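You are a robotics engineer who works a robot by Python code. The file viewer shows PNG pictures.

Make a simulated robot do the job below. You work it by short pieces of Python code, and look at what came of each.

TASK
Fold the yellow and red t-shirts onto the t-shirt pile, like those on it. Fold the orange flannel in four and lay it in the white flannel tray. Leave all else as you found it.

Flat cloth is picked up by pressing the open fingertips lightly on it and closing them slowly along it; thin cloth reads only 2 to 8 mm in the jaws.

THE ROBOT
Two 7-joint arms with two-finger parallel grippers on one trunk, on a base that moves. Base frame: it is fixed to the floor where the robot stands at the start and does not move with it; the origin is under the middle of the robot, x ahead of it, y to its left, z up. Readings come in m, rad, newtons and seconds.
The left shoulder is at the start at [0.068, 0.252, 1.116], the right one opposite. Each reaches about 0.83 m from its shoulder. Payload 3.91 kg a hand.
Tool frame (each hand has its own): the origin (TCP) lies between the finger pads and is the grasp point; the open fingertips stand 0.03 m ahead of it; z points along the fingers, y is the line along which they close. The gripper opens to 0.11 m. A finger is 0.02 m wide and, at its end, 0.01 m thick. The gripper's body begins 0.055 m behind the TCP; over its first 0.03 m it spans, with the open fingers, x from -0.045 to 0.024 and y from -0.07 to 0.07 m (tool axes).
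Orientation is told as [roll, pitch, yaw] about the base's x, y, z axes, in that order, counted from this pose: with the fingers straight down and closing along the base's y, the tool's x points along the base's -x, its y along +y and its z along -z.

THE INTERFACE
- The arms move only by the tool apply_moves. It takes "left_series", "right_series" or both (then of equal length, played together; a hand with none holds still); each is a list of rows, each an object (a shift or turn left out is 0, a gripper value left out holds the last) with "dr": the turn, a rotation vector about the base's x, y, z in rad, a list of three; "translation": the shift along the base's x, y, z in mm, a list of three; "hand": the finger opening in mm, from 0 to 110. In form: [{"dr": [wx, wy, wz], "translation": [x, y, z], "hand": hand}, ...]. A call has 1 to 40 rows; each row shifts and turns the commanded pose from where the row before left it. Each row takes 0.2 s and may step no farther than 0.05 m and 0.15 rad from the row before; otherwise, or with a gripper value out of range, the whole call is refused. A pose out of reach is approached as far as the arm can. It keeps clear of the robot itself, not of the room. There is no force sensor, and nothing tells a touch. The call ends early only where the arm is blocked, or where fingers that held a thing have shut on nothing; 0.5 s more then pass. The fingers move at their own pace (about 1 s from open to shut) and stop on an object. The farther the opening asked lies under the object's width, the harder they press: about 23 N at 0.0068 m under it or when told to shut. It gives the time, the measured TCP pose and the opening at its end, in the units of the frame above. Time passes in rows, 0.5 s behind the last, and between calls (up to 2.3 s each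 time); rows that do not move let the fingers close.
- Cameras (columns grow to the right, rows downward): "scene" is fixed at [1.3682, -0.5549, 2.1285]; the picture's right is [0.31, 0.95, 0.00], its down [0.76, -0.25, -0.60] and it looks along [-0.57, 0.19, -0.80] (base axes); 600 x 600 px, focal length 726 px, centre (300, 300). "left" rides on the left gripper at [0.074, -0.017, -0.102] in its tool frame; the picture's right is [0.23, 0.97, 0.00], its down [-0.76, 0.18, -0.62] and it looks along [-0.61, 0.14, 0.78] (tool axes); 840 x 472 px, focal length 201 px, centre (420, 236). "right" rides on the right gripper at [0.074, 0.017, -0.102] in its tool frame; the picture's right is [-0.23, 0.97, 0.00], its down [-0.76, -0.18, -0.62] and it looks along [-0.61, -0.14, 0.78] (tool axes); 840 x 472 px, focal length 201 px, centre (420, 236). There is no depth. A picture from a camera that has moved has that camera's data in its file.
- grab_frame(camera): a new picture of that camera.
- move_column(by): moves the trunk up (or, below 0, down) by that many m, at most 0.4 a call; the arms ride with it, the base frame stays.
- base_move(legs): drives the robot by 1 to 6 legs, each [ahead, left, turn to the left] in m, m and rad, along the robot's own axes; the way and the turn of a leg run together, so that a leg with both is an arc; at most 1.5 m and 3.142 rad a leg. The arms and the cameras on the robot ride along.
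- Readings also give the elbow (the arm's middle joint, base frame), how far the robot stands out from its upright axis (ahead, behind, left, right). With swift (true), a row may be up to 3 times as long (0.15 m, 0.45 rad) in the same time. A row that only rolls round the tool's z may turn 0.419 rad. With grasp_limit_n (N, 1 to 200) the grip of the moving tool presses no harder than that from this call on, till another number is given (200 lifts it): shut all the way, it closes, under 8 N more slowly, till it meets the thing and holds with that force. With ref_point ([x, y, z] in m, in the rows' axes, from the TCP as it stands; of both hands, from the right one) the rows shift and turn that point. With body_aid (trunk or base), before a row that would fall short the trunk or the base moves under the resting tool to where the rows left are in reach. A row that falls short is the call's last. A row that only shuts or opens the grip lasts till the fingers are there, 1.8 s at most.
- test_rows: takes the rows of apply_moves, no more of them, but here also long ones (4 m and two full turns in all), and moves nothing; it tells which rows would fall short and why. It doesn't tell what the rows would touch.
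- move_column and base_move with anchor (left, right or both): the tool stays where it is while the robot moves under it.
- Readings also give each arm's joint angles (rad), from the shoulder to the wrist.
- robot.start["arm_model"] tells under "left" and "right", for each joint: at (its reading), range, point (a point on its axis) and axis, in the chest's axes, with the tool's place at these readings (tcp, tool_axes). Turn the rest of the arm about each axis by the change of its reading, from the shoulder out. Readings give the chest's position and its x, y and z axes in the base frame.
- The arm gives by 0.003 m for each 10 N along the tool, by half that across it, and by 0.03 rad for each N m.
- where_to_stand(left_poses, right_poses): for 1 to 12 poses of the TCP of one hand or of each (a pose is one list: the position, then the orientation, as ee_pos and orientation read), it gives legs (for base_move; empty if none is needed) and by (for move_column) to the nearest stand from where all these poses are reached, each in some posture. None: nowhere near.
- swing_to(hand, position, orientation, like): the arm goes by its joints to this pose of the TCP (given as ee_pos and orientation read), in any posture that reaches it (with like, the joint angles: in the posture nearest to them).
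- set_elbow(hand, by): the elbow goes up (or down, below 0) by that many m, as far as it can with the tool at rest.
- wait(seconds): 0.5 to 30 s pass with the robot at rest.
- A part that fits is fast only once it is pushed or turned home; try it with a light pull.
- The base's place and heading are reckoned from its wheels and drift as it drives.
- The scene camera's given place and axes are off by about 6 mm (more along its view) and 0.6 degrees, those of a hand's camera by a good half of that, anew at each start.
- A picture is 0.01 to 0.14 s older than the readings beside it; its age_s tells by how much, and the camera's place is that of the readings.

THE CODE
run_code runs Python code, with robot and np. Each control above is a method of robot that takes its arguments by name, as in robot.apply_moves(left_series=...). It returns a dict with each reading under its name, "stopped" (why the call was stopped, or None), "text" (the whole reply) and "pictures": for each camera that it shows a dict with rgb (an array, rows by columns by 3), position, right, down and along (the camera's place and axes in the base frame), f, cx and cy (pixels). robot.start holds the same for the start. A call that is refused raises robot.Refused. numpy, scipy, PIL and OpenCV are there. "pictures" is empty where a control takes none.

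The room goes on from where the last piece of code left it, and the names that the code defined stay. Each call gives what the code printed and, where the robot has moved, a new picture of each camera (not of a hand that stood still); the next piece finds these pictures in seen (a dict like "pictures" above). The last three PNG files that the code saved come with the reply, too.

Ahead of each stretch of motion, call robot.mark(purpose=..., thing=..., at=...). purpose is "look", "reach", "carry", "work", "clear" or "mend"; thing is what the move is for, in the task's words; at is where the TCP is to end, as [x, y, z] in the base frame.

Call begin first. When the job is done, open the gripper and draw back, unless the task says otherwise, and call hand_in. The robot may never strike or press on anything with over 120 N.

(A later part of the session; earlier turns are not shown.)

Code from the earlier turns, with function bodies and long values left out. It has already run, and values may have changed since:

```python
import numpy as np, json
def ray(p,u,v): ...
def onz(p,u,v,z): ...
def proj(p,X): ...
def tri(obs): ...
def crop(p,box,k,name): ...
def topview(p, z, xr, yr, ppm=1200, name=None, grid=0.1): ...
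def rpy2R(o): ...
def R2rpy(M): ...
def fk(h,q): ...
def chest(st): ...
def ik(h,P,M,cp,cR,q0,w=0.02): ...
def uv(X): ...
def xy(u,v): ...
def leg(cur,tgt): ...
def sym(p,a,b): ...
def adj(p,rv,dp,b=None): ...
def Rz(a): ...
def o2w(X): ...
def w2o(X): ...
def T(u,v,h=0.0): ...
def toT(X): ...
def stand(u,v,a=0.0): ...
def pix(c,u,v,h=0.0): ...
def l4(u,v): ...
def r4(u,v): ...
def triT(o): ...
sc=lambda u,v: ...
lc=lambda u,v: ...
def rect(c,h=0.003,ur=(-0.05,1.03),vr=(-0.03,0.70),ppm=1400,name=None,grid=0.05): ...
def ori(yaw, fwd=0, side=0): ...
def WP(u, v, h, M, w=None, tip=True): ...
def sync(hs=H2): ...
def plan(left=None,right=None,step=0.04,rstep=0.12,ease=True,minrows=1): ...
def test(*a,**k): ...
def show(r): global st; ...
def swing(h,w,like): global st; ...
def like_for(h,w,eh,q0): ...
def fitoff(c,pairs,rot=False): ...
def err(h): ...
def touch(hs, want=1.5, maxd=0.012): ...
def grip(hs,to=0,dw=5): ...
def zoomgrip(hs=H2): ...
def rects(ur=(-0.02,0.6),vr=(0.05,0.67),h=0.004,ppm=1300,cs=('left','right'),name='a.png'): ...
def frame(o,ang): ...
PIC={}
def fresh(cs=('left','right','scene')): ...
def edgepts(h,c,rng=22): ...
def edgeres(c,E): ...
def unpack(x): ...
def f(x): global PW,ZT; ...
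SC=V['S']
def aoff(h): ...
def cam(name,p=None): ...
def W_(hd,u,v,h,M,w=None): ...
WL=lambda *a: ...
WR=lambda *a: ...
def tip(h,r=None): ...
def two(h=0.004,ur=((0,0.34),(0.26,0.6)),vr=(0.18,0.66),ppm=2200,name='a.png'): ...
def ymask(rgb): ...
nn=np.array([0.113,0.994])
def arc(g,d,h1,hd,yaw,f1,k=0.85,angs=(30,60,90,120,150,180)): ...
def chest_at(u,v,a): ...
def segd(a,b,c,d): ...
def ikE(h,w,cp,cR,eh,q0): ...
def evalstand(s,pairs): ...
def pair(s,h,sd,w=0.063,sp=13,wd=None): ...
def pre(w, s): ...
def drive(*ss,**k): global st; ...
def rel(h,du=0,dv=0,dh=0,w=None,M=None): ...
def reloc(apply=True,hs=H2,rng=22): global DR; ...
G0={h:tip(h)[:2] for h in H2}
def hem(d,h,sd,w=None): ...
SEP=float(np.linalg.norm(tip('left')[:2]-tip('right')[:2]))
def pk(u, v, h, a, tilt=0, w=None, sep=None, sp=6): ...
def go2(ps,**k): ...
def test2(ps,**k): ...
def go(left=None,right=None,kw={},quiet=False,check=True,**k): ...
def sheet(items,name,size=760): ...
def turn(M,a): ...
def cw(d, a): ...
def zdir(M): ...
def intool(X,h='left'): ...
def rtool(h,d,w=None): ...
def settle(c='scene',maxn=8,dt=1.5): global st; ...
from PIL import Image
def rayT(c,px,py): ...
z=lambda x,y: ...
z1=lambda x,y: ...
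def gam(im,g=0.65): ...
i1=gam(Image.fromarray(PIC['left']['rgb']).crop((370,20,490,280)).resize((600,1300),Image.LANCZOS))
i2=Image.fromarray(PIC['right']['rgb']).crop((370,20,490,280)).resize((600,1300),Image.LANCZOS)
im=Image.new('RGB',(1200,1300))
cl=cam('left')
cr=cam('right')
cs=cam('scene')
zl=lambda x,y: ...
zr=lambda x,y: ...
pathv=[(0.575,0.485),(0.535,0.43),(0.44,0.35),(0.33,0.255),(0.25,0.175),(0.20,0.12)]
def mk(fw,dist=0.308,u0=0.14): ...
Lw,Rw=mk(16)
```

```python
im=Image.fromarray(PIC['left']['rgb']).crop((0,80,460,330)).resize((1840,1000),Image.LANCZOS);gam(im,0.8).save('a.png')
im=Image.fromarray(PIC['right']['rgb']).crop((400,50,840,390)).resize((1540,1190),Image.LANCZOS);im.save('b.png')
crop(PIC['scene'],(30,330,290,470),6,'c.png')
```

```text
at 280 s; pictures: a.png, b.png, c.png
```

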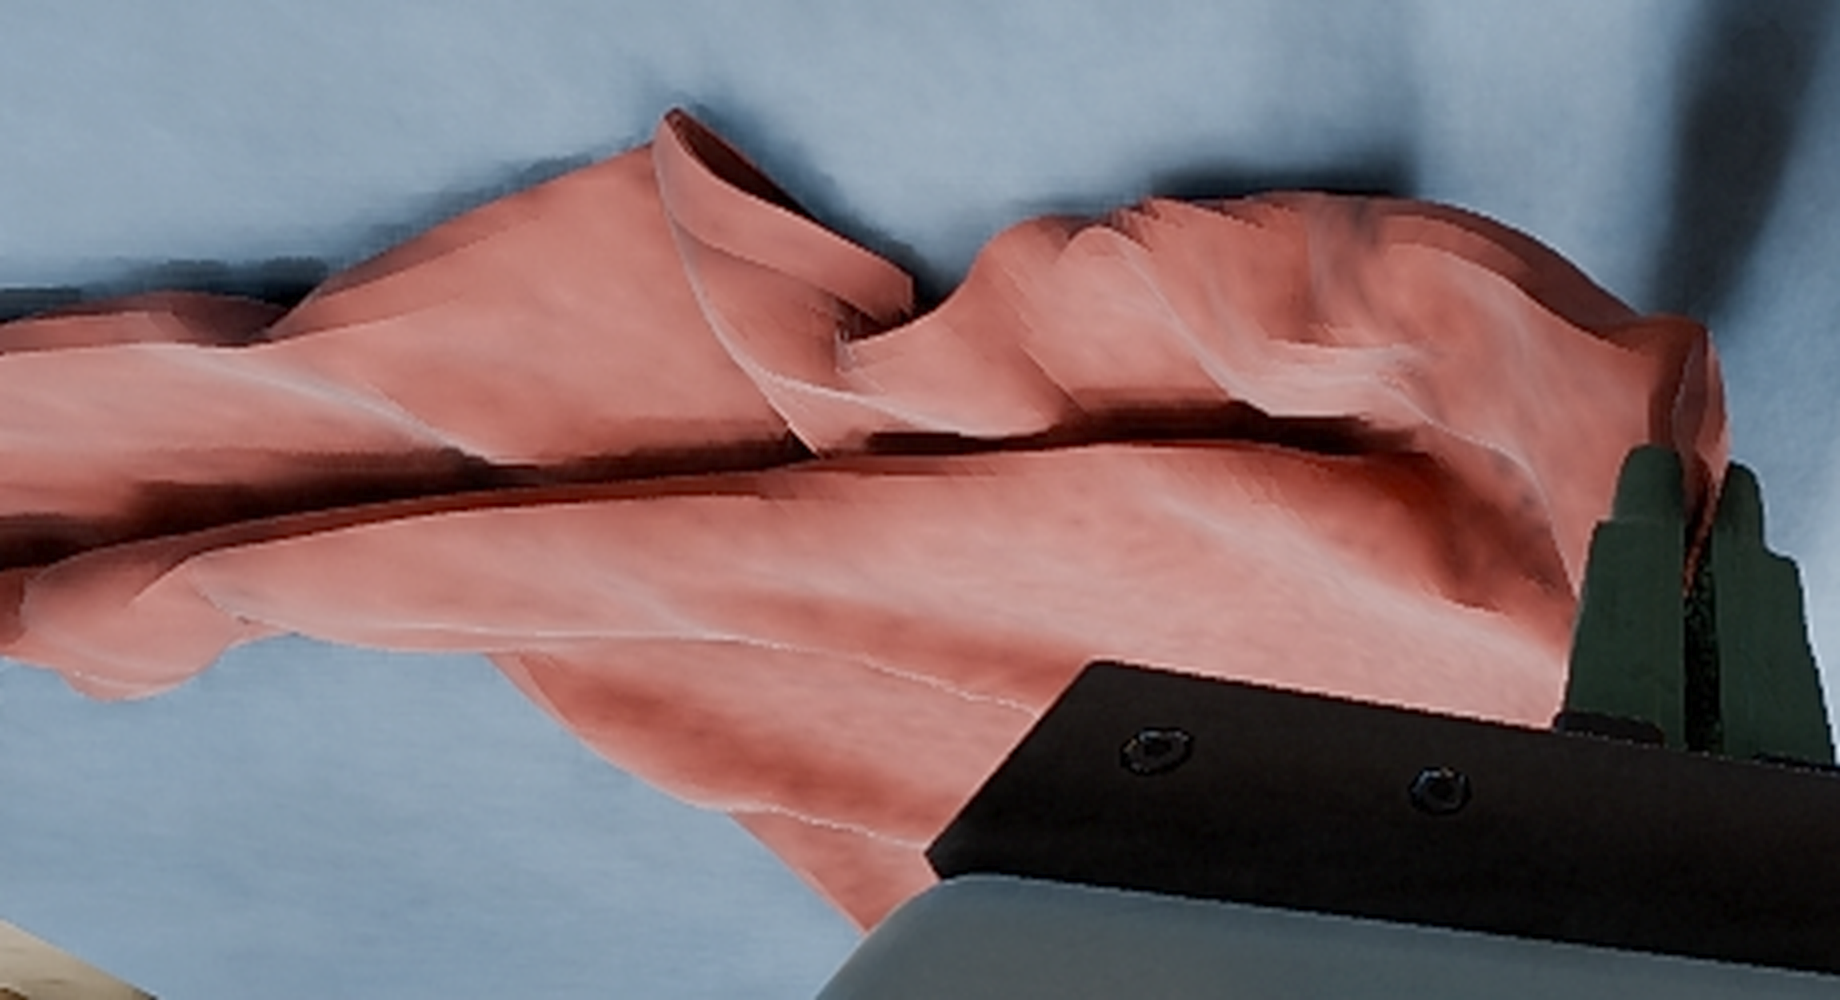

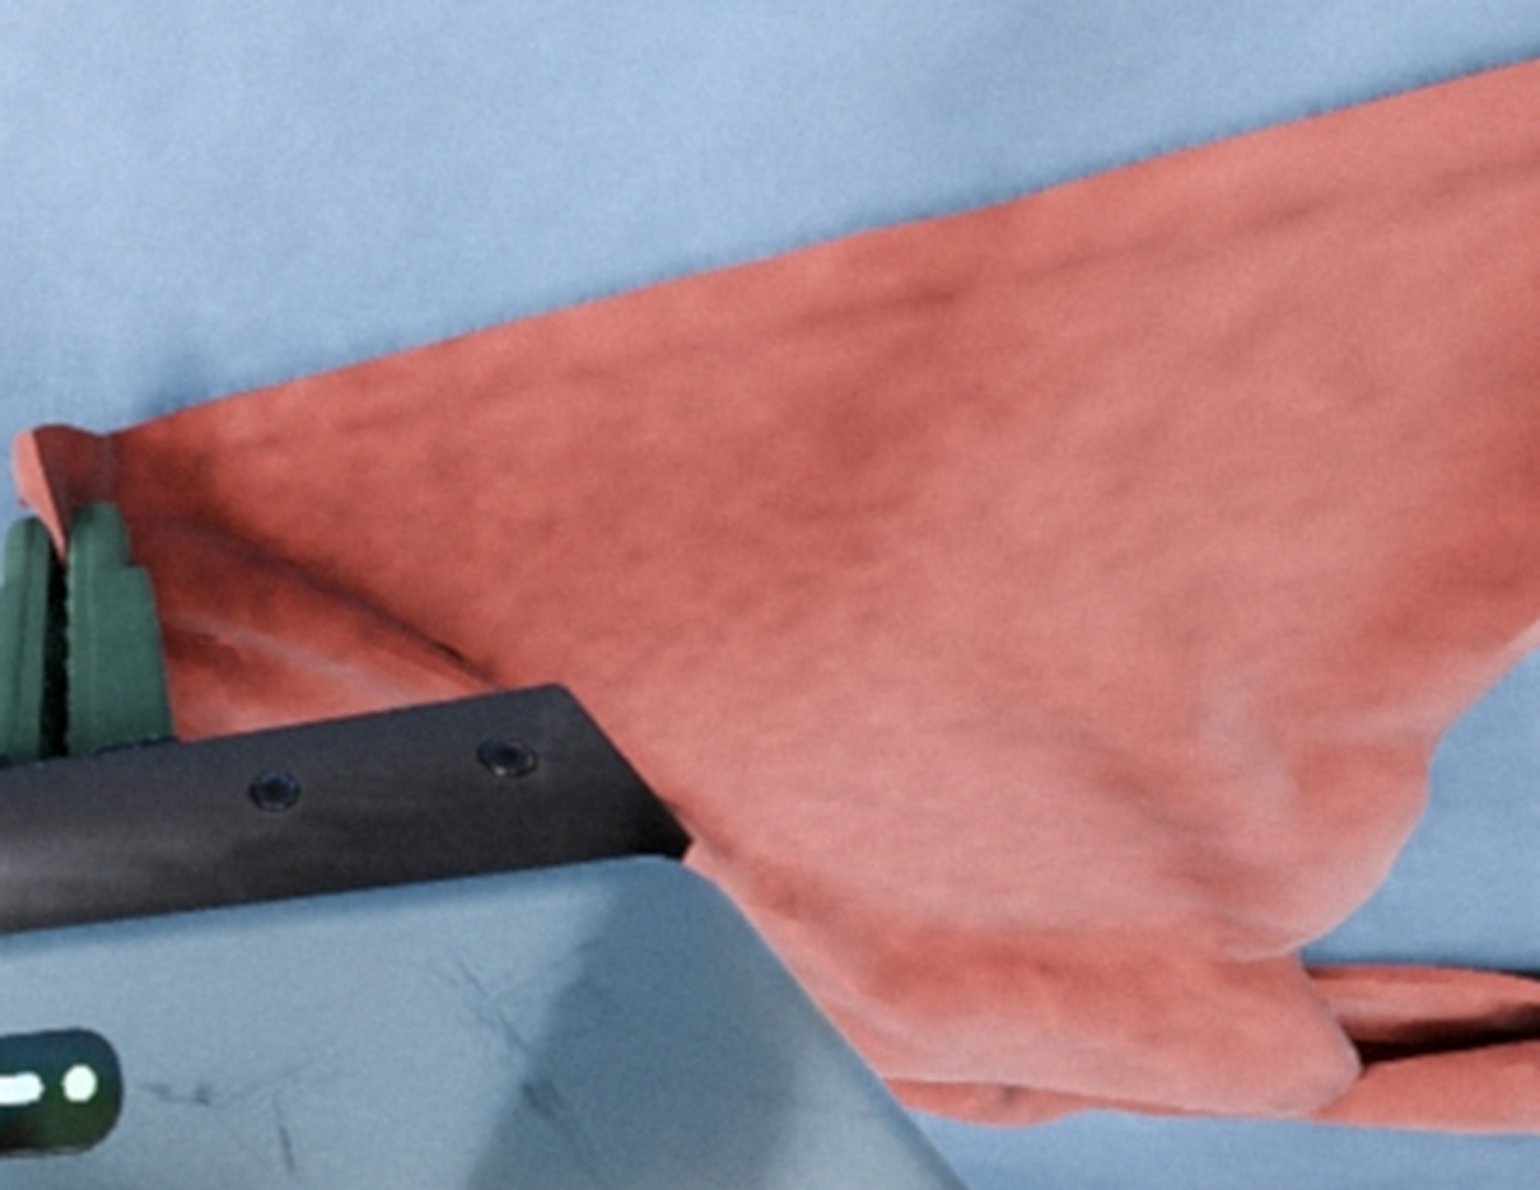

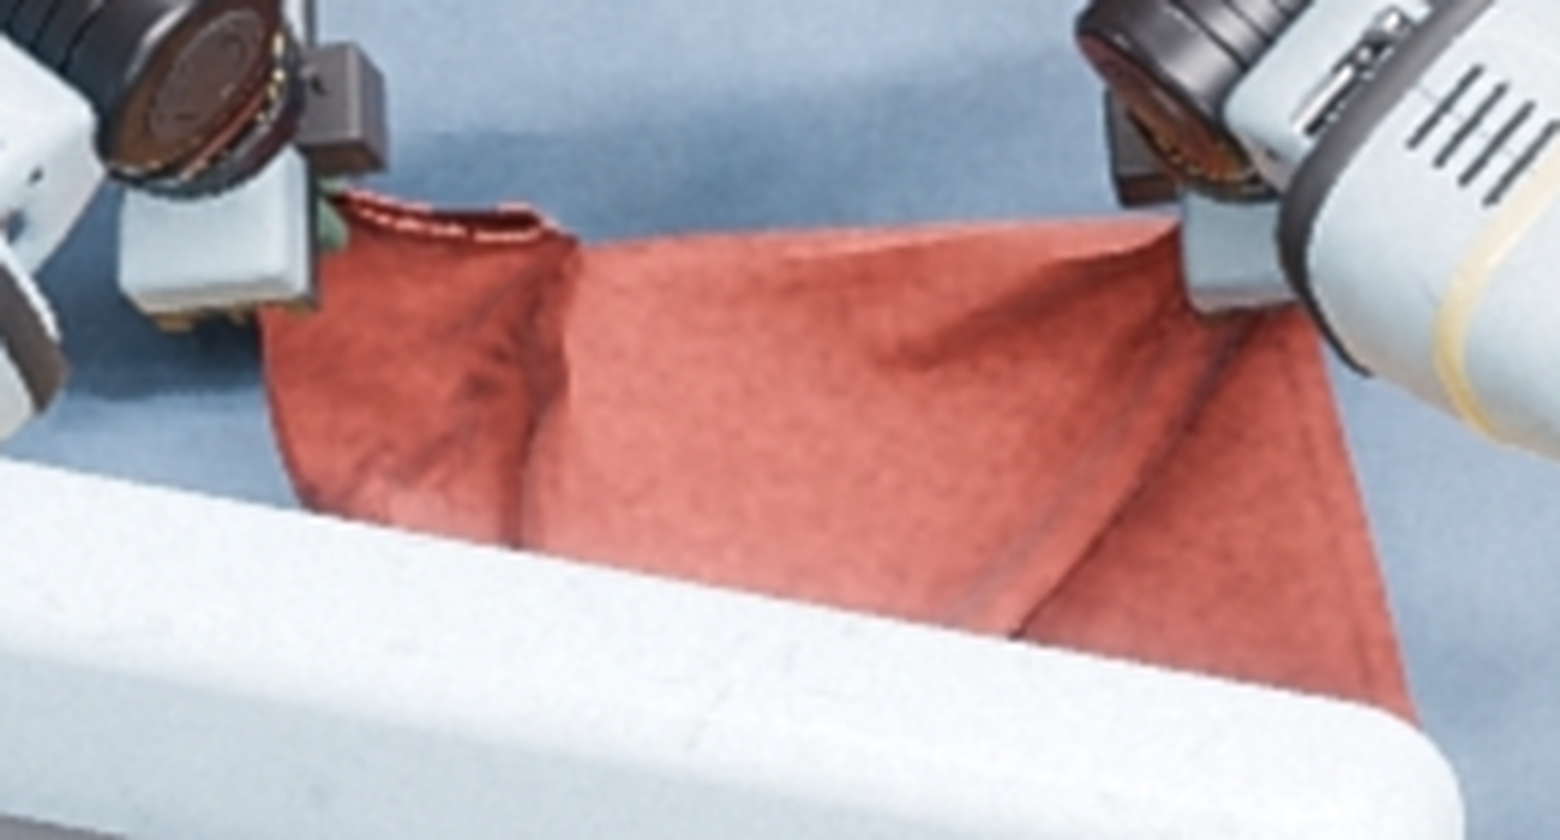

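```python
cs=cam('scene');cl=cam('left');cr=cam('right')
a0,b0=np.array([0.15,0.2814,0.4403]),np.array([0.5551,0.3298,0.4401]);n=np.cross(b0-a0,[0,0,1]);n/=np.linalg.norm(n)
def onp(px):
    o,d=rayT(cs,*px);return o+d*((a0-o)@n)/(d@n)
zz=lambda x,y:(x/4,240+y/4)
P={k:onp(zz(*v)) for k,v in dict(A=(460,632),arm1=(262,297),B=(1125,652),arm2=(1118,285),seam2top=(1015,172),print_t=(680,272),print_b=(690,372)).items()}
for k,v in P.items():print(k,v.round(3))
print(np.linalg.norm(P['A']-P['arm1']),np.linalg.norm(P['B']-P['arm2']),np.linalg.norm(P['B']-P['A']),np.linalg.norm(P['arm1']-P['arm2']))
z6=lambda x,y:(30+x/6,330+y/6)
for nm,p in dict(cuff0=(335,195),cuff1=(540,210),pit=(580,240),seam=(1180,218)).items():
    o,d=rayT(cs,*z6(*p));print(nm,[(o+d*(h-o[2])/d[2]).round(3).tolist() for h in (0.13,0.1,0.07,0.04)])
import glob,os
print(sorted(glob.glob('*.png'),key=os.path.getmtime))
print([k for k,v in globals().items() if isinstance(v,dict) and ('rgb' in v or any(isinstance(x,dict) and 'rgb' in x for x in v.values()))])
print(G0,nn,SEP)
```

```text
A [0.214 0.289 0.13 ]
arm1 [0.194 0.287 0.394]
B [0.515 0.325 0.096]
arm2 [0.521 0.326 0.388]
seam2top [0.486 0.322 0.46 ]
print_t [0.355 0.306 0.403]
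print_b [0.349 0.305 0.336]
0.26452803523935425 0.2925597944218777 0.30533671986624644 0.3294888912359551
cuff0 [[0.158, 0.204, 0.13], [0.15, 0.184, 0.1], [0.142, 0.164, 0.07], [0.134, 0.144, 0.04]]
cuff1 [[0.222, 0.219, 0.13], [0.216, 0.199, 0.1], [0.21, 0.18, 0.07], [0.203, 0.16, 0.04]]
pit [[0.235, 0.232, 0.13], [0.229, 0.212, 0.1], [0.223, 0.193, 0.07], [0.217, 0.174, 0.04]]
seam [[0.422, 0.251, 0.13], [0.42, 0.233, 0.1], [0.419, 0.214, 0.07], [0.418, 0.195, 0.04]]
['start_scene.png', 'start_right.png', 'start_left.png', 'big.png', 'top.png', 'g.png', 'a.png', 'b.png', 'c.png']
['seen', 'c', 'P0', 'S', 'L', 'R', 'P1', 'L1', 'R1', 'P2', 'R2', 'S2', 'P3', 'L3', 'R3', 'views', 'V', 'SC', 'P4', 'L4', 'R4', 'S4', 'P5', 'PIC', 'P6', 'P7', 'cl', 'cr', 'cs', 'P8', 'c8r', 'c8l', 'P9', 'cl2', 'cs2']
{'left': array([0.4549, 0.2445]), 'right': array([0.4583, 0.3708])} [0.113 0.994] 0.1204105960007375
at 280 s; pictures: none, as the robot has not moved
```

```python
ims=[]
for nm in ['P4','P5','P6','P7','P8','P9']:
    p=globals()[nm];print(nm,list(p.keys())[:4])
    ks=[k for k in('left','right','scene') if k in p]
    row=Image.new('RGB',(560*2+315,315))
    x=0
    for k in ks:
        i=Image.fromarray(p[k]['rgb']);i=i.resize((int(i.width*315/i.height),315));row.paste(i,(x,0));x+=i.width
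    ims.append(row)
im=Image.new('RGB',(1435,315*len(ims)))
for i,m in enumerate(ims): im.paste(m,(0,315*i))
im.save('a.png')
rect(SC,0.004,(-0.02,1.0),(0,0.66),1400).save('b.png')
```

```text
P4 ['scene', 'right', 'left']
P5 ['scene', 'right', 'left']
P6 ['left', 'right', 'scene']
P7 ['left', 'right', 'scene']
P8 ['left', 'right', 'scene']
P9 ['left', 'right', 'scene']
at 280 s; pictures: a.png, b.png
```

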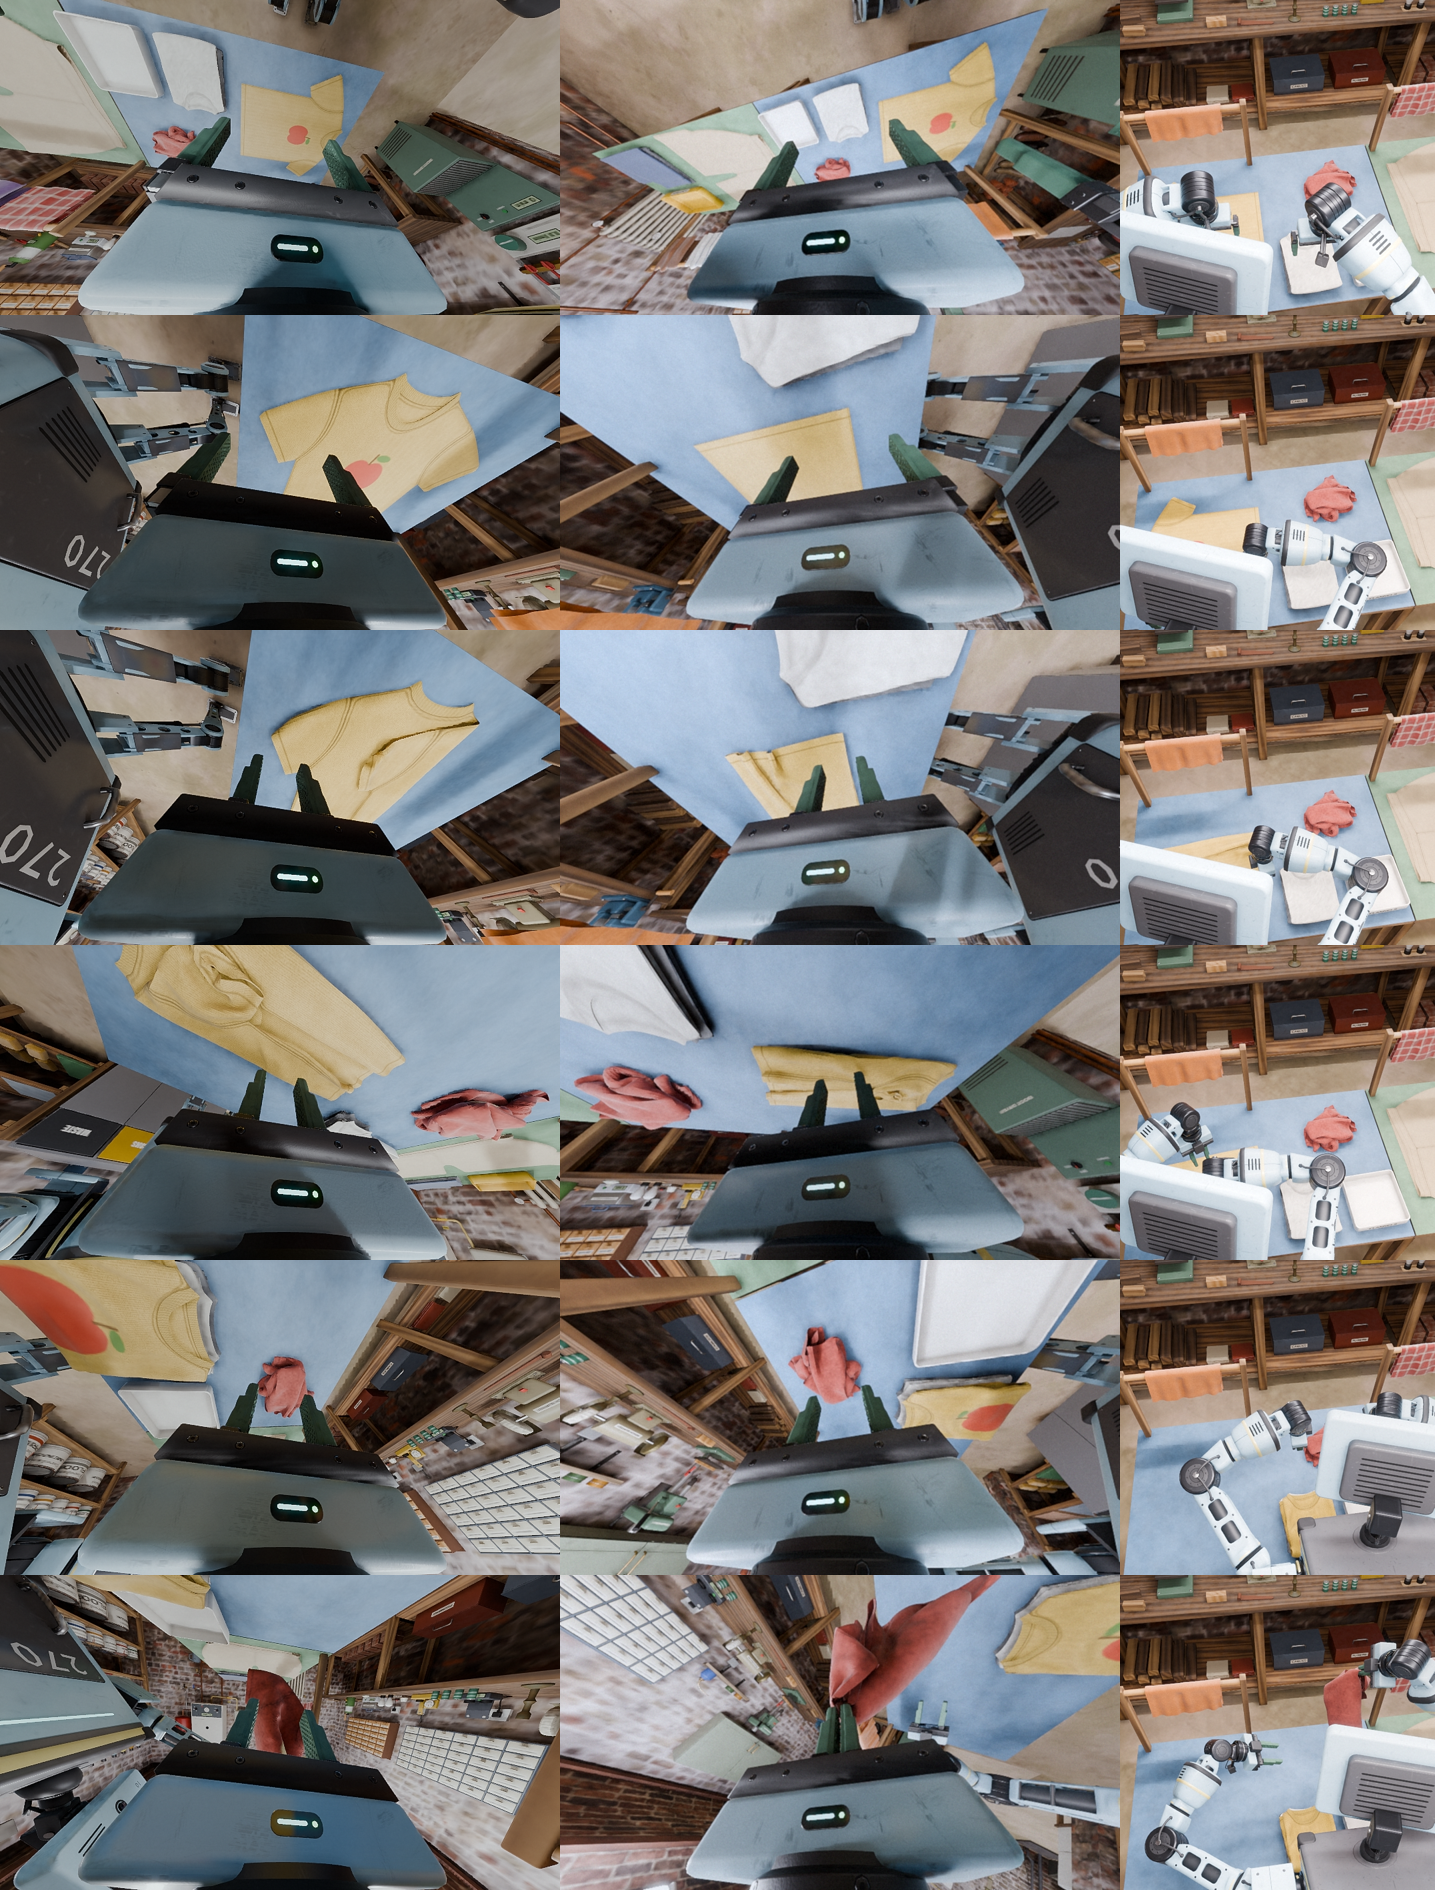

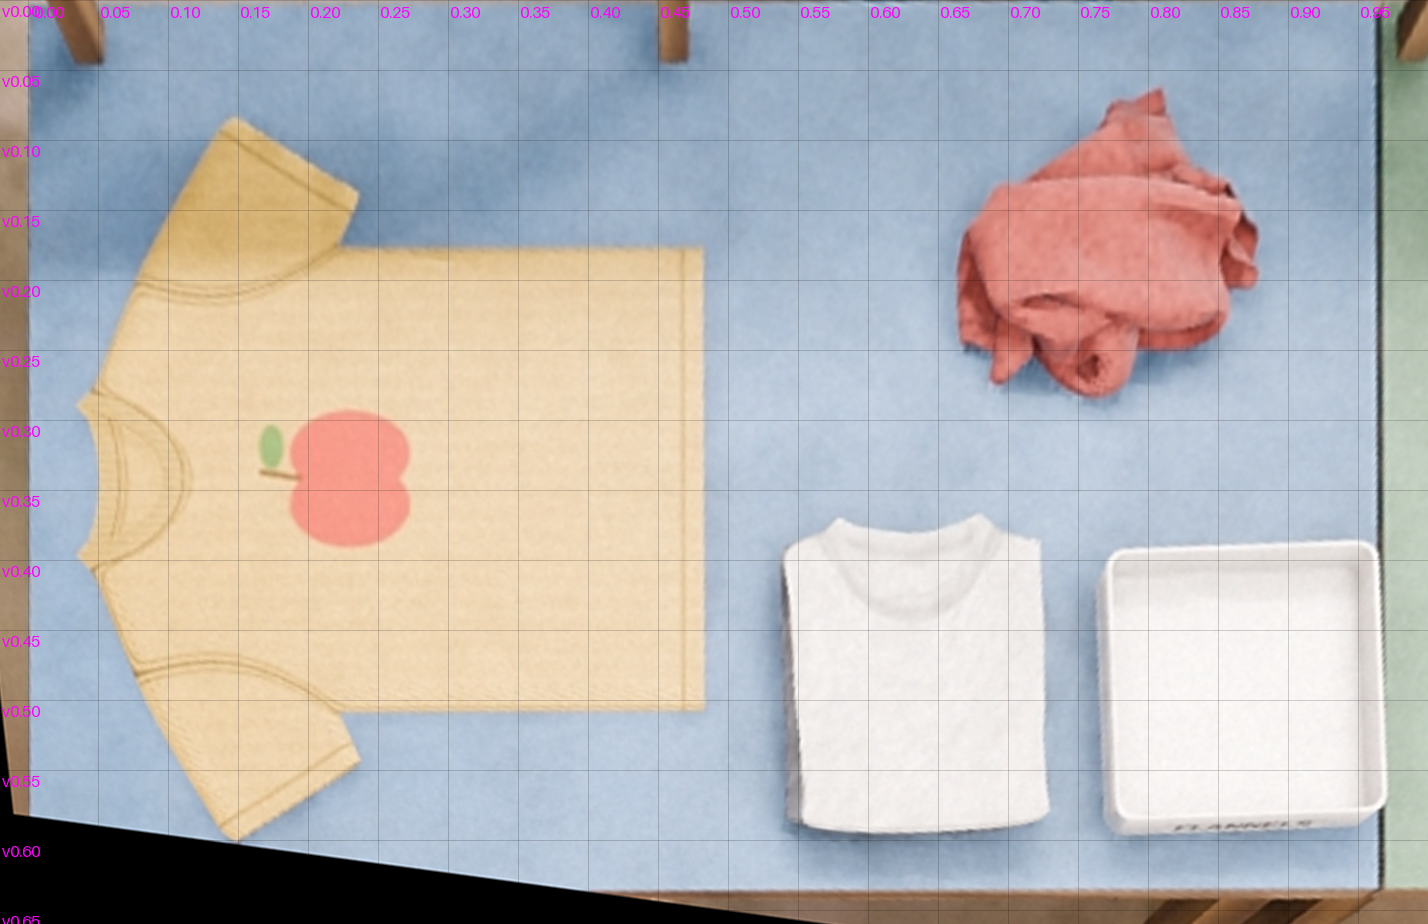

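```python
Lw=[WL(0.125,0.16,0.07,ori(-87,24,0)),WL(0.114,0.130,0.016,ori(-85,30,0))]
Rw=[WR(0.438,0.19,0.027,ori(92,18,0)),WR(0.438,0.184,0.013,ori(94,20,0))]
L2=[WL(0.113,0.122,0.017,ori(-85,32,0),22),WL(0.113,0.125,0.06,ori(-85,30,0),30)]
R2_=[WR(0.438,0.176,0.014,ori(94,22,0),22),WR(0.439,0.178,0.06,ori(94,20,0),30)]
L3=[WL(0.14,0.30,0.15,ori(-88,14,0),40),WL(0.21,0.50,0.15,ori(-90,0,-10),40)]
R3=[WR(0.45,0.30,0.13,ori(92,10,0),40),WR(0.46,0.44,0.13,ori(92,0,8),40)]
test(Lw+L2+L3,Rw+R2_+R3)
```

```text
rows 16
every row is in reach
at 280 s; pictures: scene
```

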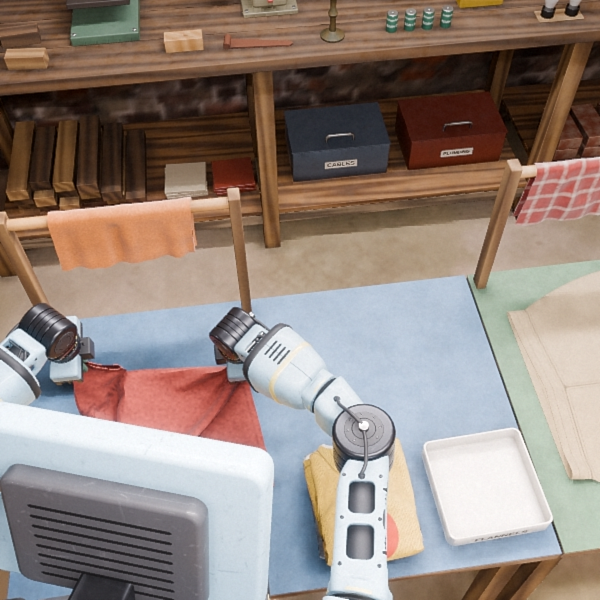

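```python
robot.mark(purpose='mend',thing='red t-shirt',at=T(0.114,0.145,0.04).tolist())
go(Lw,Rw,step=0.025)
fresh()
crop(PIC['scene'],(30,330,290,470),6,'c.png')
```

```text
t 281.7 stopped None
left tip [0.1141 0.1311 0.0172] err mm [ 1.1 -0.2  1.2] w 0.003 q [1.93, 0.28, -1.59, 0.89, 1.17, -1.02, -0.78] elb [-0.03  0.51  0.25]
right tip [0.4378 0.184  0.0132] err mm [ 0.  -0.3  0.2] w 0.003 q [1.97, 0.35, -1.64, 1.05, 1.28, -1.18, -0.84] elb [0.62 0.5  0.26]
base [0.2922 0.9017] 0.023 chest z 1.1256
at 282 s; pictures: scene, right, left, c.png
```

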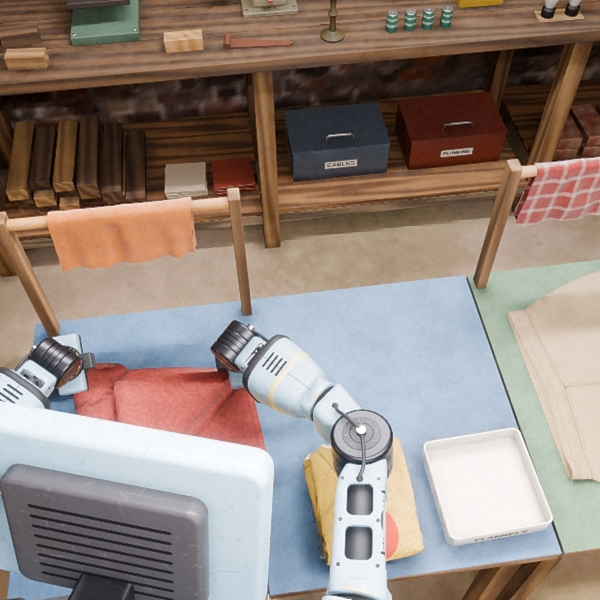

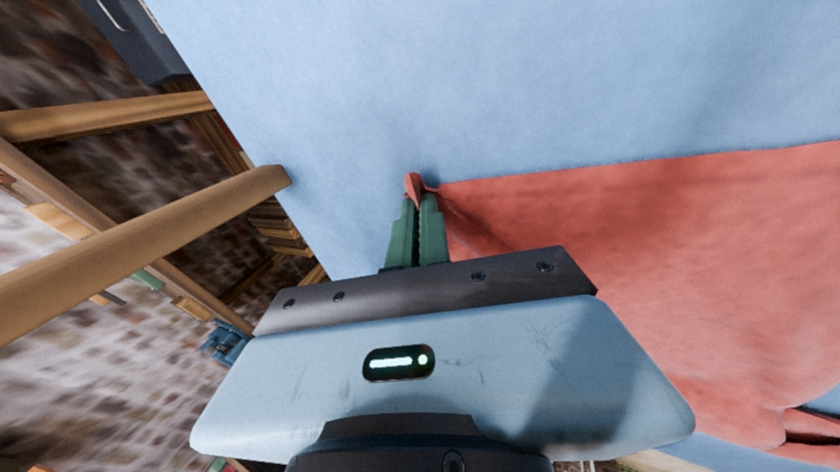

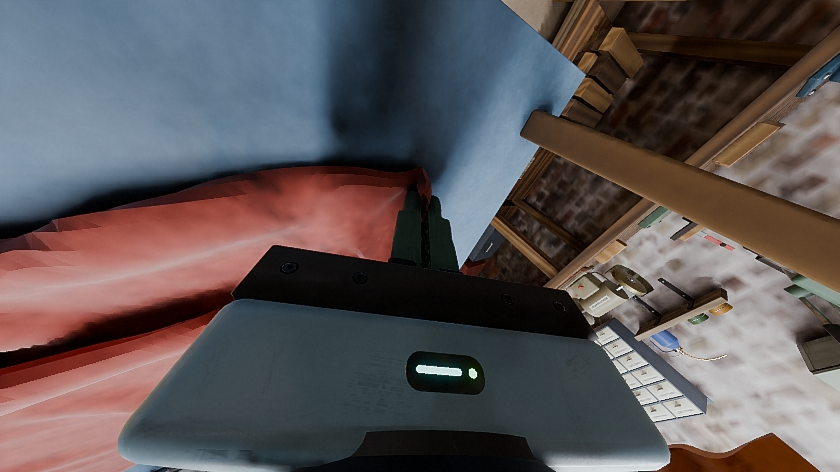

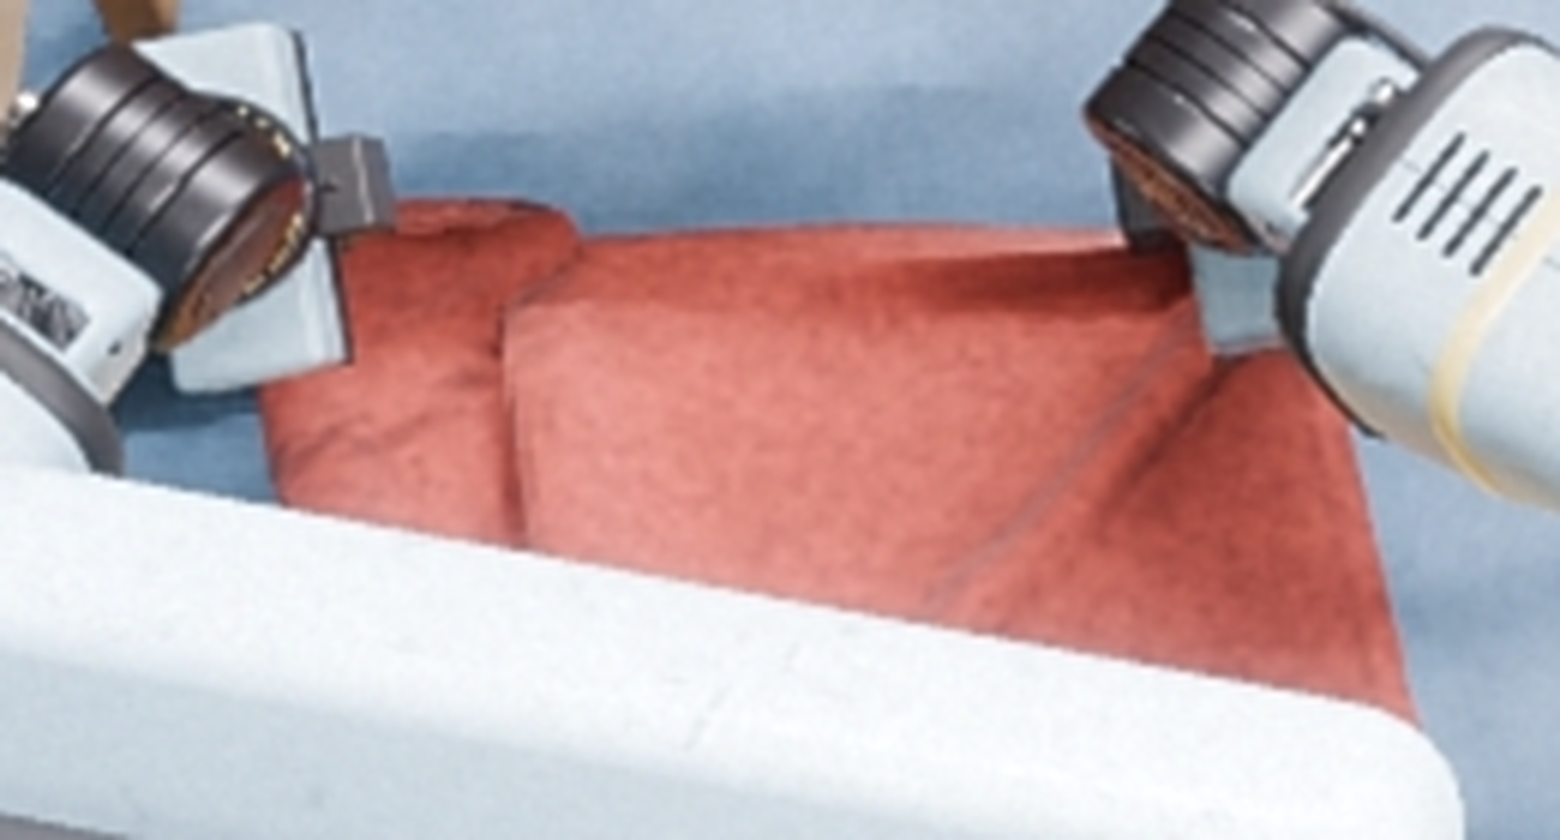

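```python
robot.mark(purpose='reach',thing='red t-shirt',at=T(0.22,0.5,0.17).tolist())
go(L2[:1],R2_[:1],minrows=3,quiet=True)
go(L2[1:]+L3,R2_[1:]+R3)
fresh()
rects(ur=(-0.02,0.6),vr=(0.05,0.67),ppm=1400)
```

```text
t 286.0 stopped None
left tip [0.2099 0.5018 0.1508] err mm [ 1.9 -0.4  0.8] w 0.0409 q [2.13, 0.6, -1.41, 2.13, 1.72, -1.53, -0.04] elb [-0.13  0.55  0.32]
right tip [0.4611 0.44   0.1296] err mm [ 0.2  1.2 -0.5] w 0.0409 q [2.12, 0.85, -1.48, 2.0, 1.71, -1.54, -0.42] elb [0.76 0.58 0.31]
base [0.2922 0.9017] 0.023 chest z 1.1265
at 286 s; pictures: scene, right, left, a.png
```

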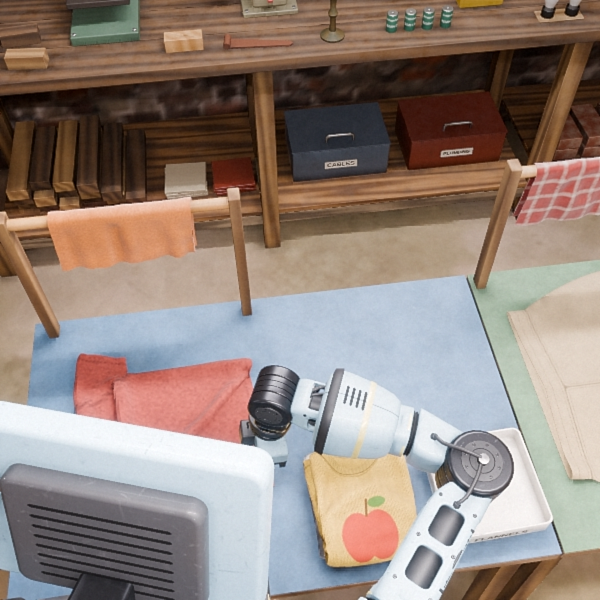

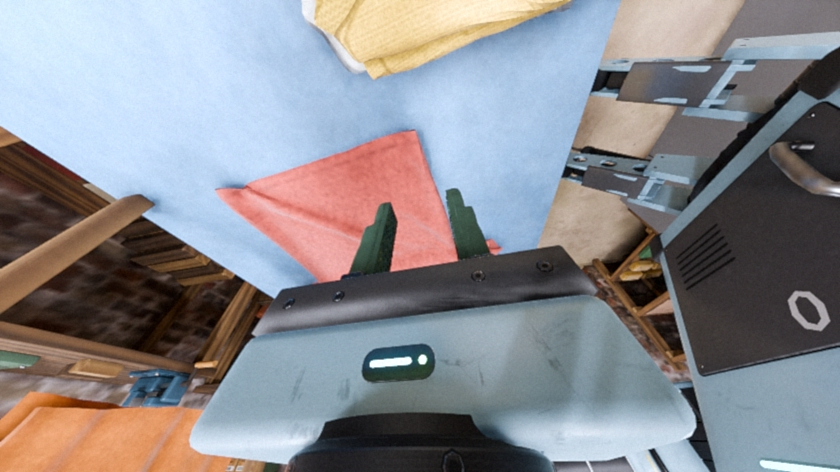

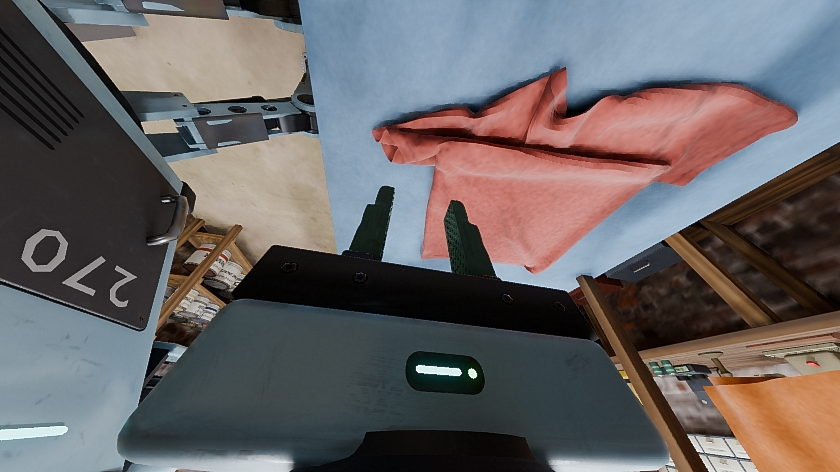

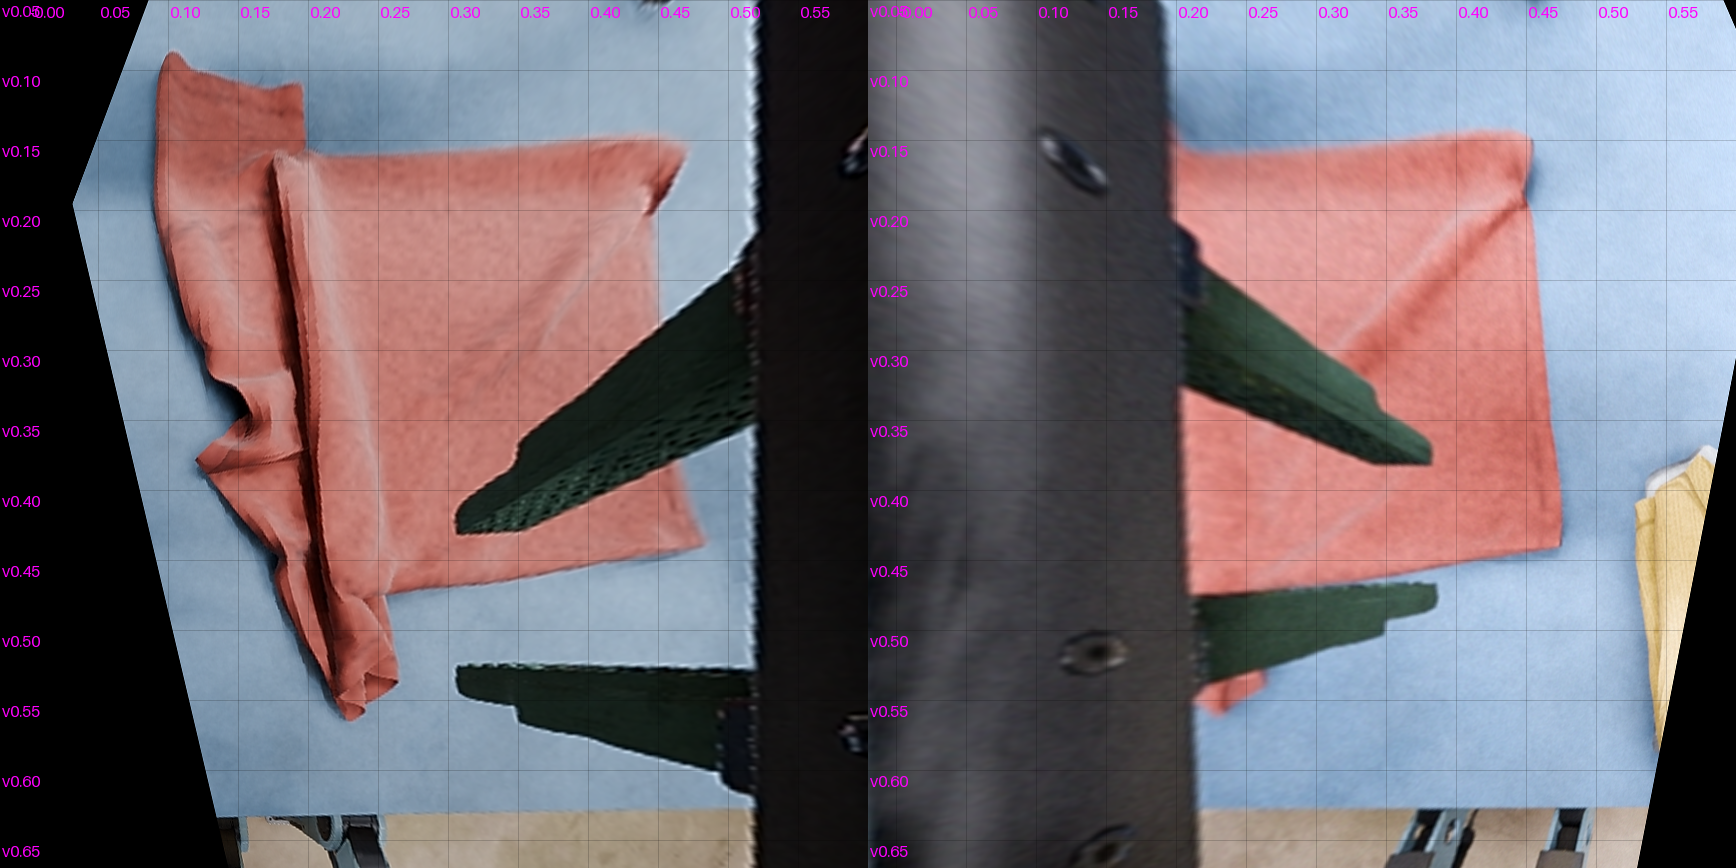

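```python
gam(Image.fromarray(PIC['left']['rgb']).crop((355,50,600,200)).resize((1715,1050),Image.LANCZOS),0.8).save('a.png')
rect(cam('left'),0.012,(0.1,0.33),(0.35,0.6),4500).save('b.png')
print(toT(cam('left')['position']))
Lc1=dict(cam('left'));Rc1=dict(cam('right'))
```

```text
[0.1204 0.522  0.2692]
at 286 s; pictures: a.png, b.png
```

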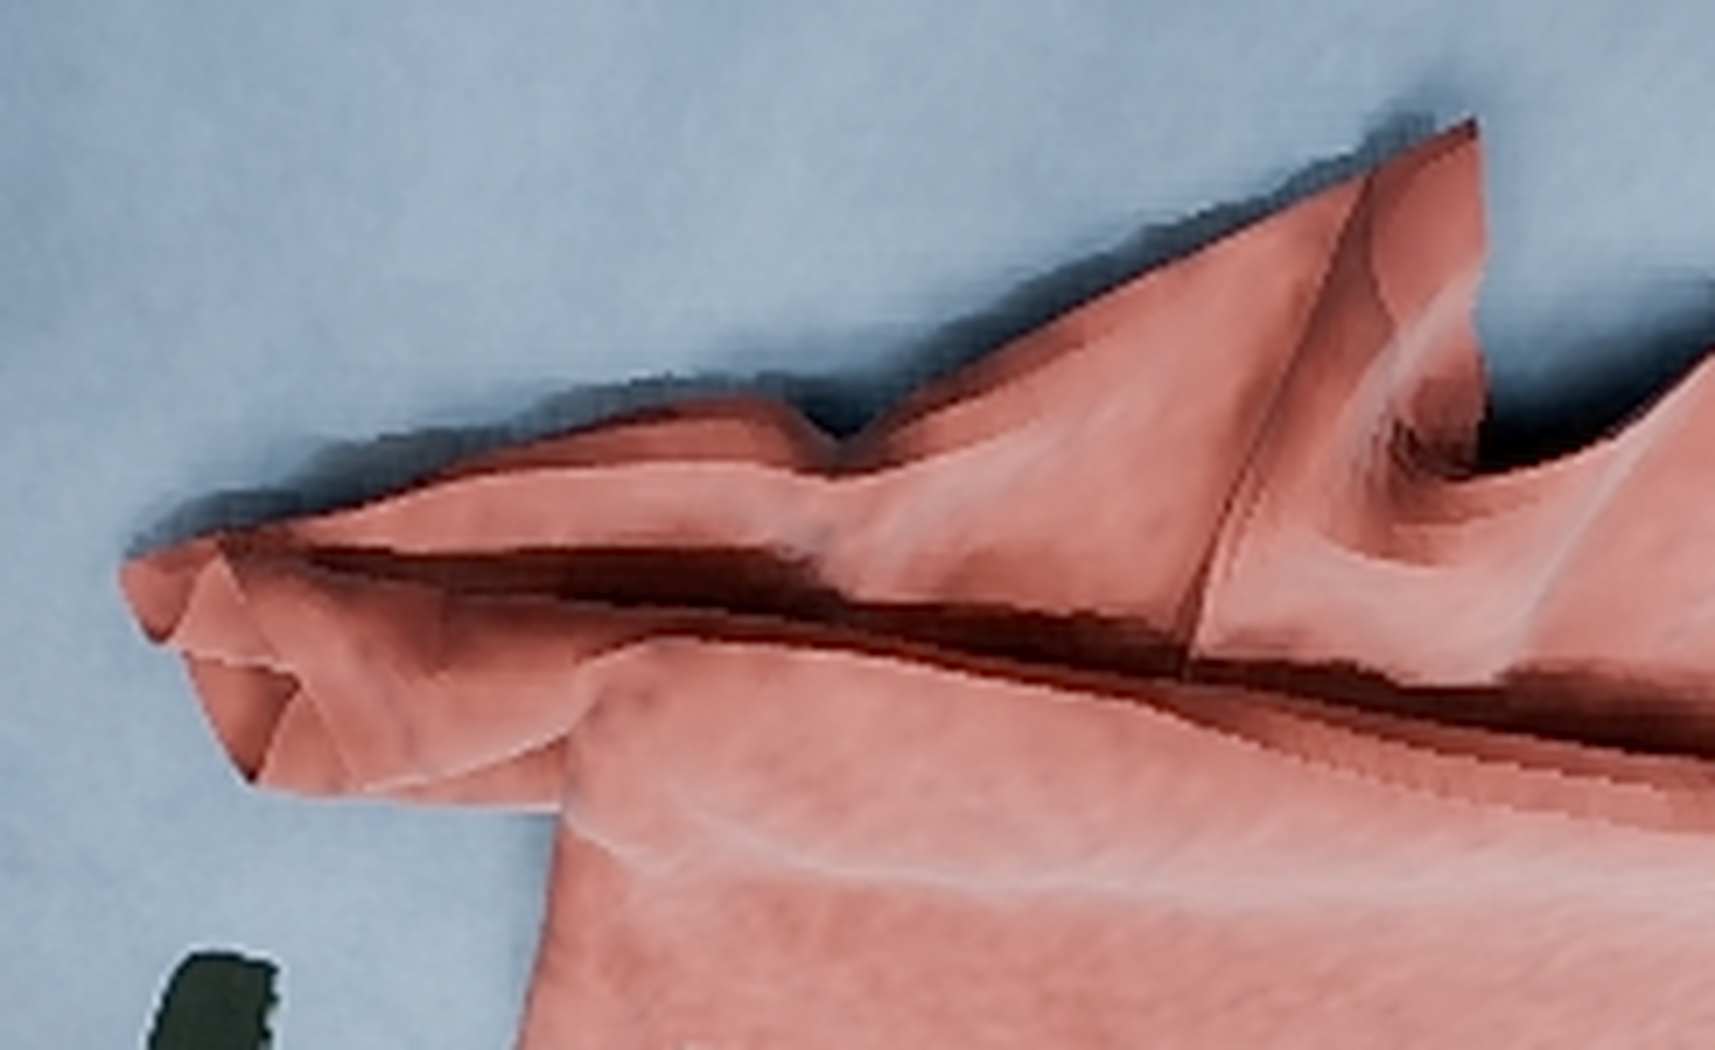

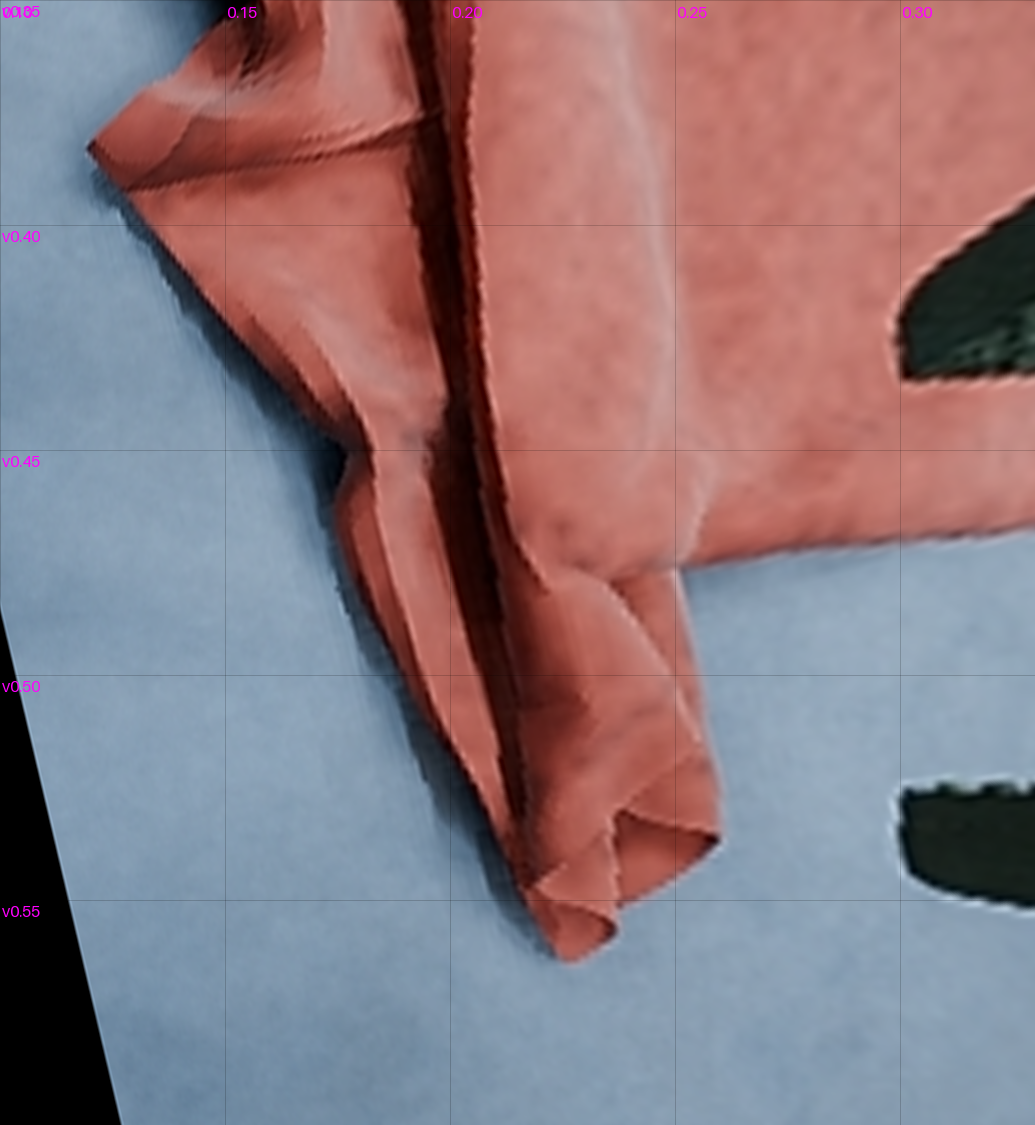

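```python
B=np.array([0.453,0.424])
Lw=[WL(0.16,0.39,0.09,ori(-90,0,-3),60),WL(0.139,0.346,0.04,ori(-90,0,0),66)]
Rw=[WR(0.456,0.43,0.08,ori(96,0,2)),WR(*B,0.03,ori(98,0,0))]
robot.mark(purpose='mend',thing='red t-shirt',at=T(0.139,0.346,0.035).tolist())
go(Lw,Rw)
fresh()
two(h=0.006,ur=((0.03,0.27),(0.36,0.56)),vr=(0.22,0.52),ppm=3200)
gam(Image.fromarray(PIC['left']['rgb']).crop((250,90,620,280)).resize((1480,760),Image.LANCZOS),0.8).save('b.png')
```

```text
t 287.9 stopped None
left tip [0.1384 0.3475 0.0403] err mm [ 1.4 -0.8  0.3] w 0.0669 q [2.0, 0.52, -1.59, 1.56, 1.51, -1.52, -0.55] elb [-0.11  0.54  0.28]
right tip [0.4537 0.424  0.03  ] err mm [ 0.1  0.8 -0. ] w 0.0409 q [2.0, 0.72, -1.64, 1.92, 1.49, -1.48, -0.49] elb [0.73 0.55 0.28]
base [0.2922 0.9017] 0.023 chest z 1.1264
at 288 s; pictures: scene, right, left, a.png, b.png
```

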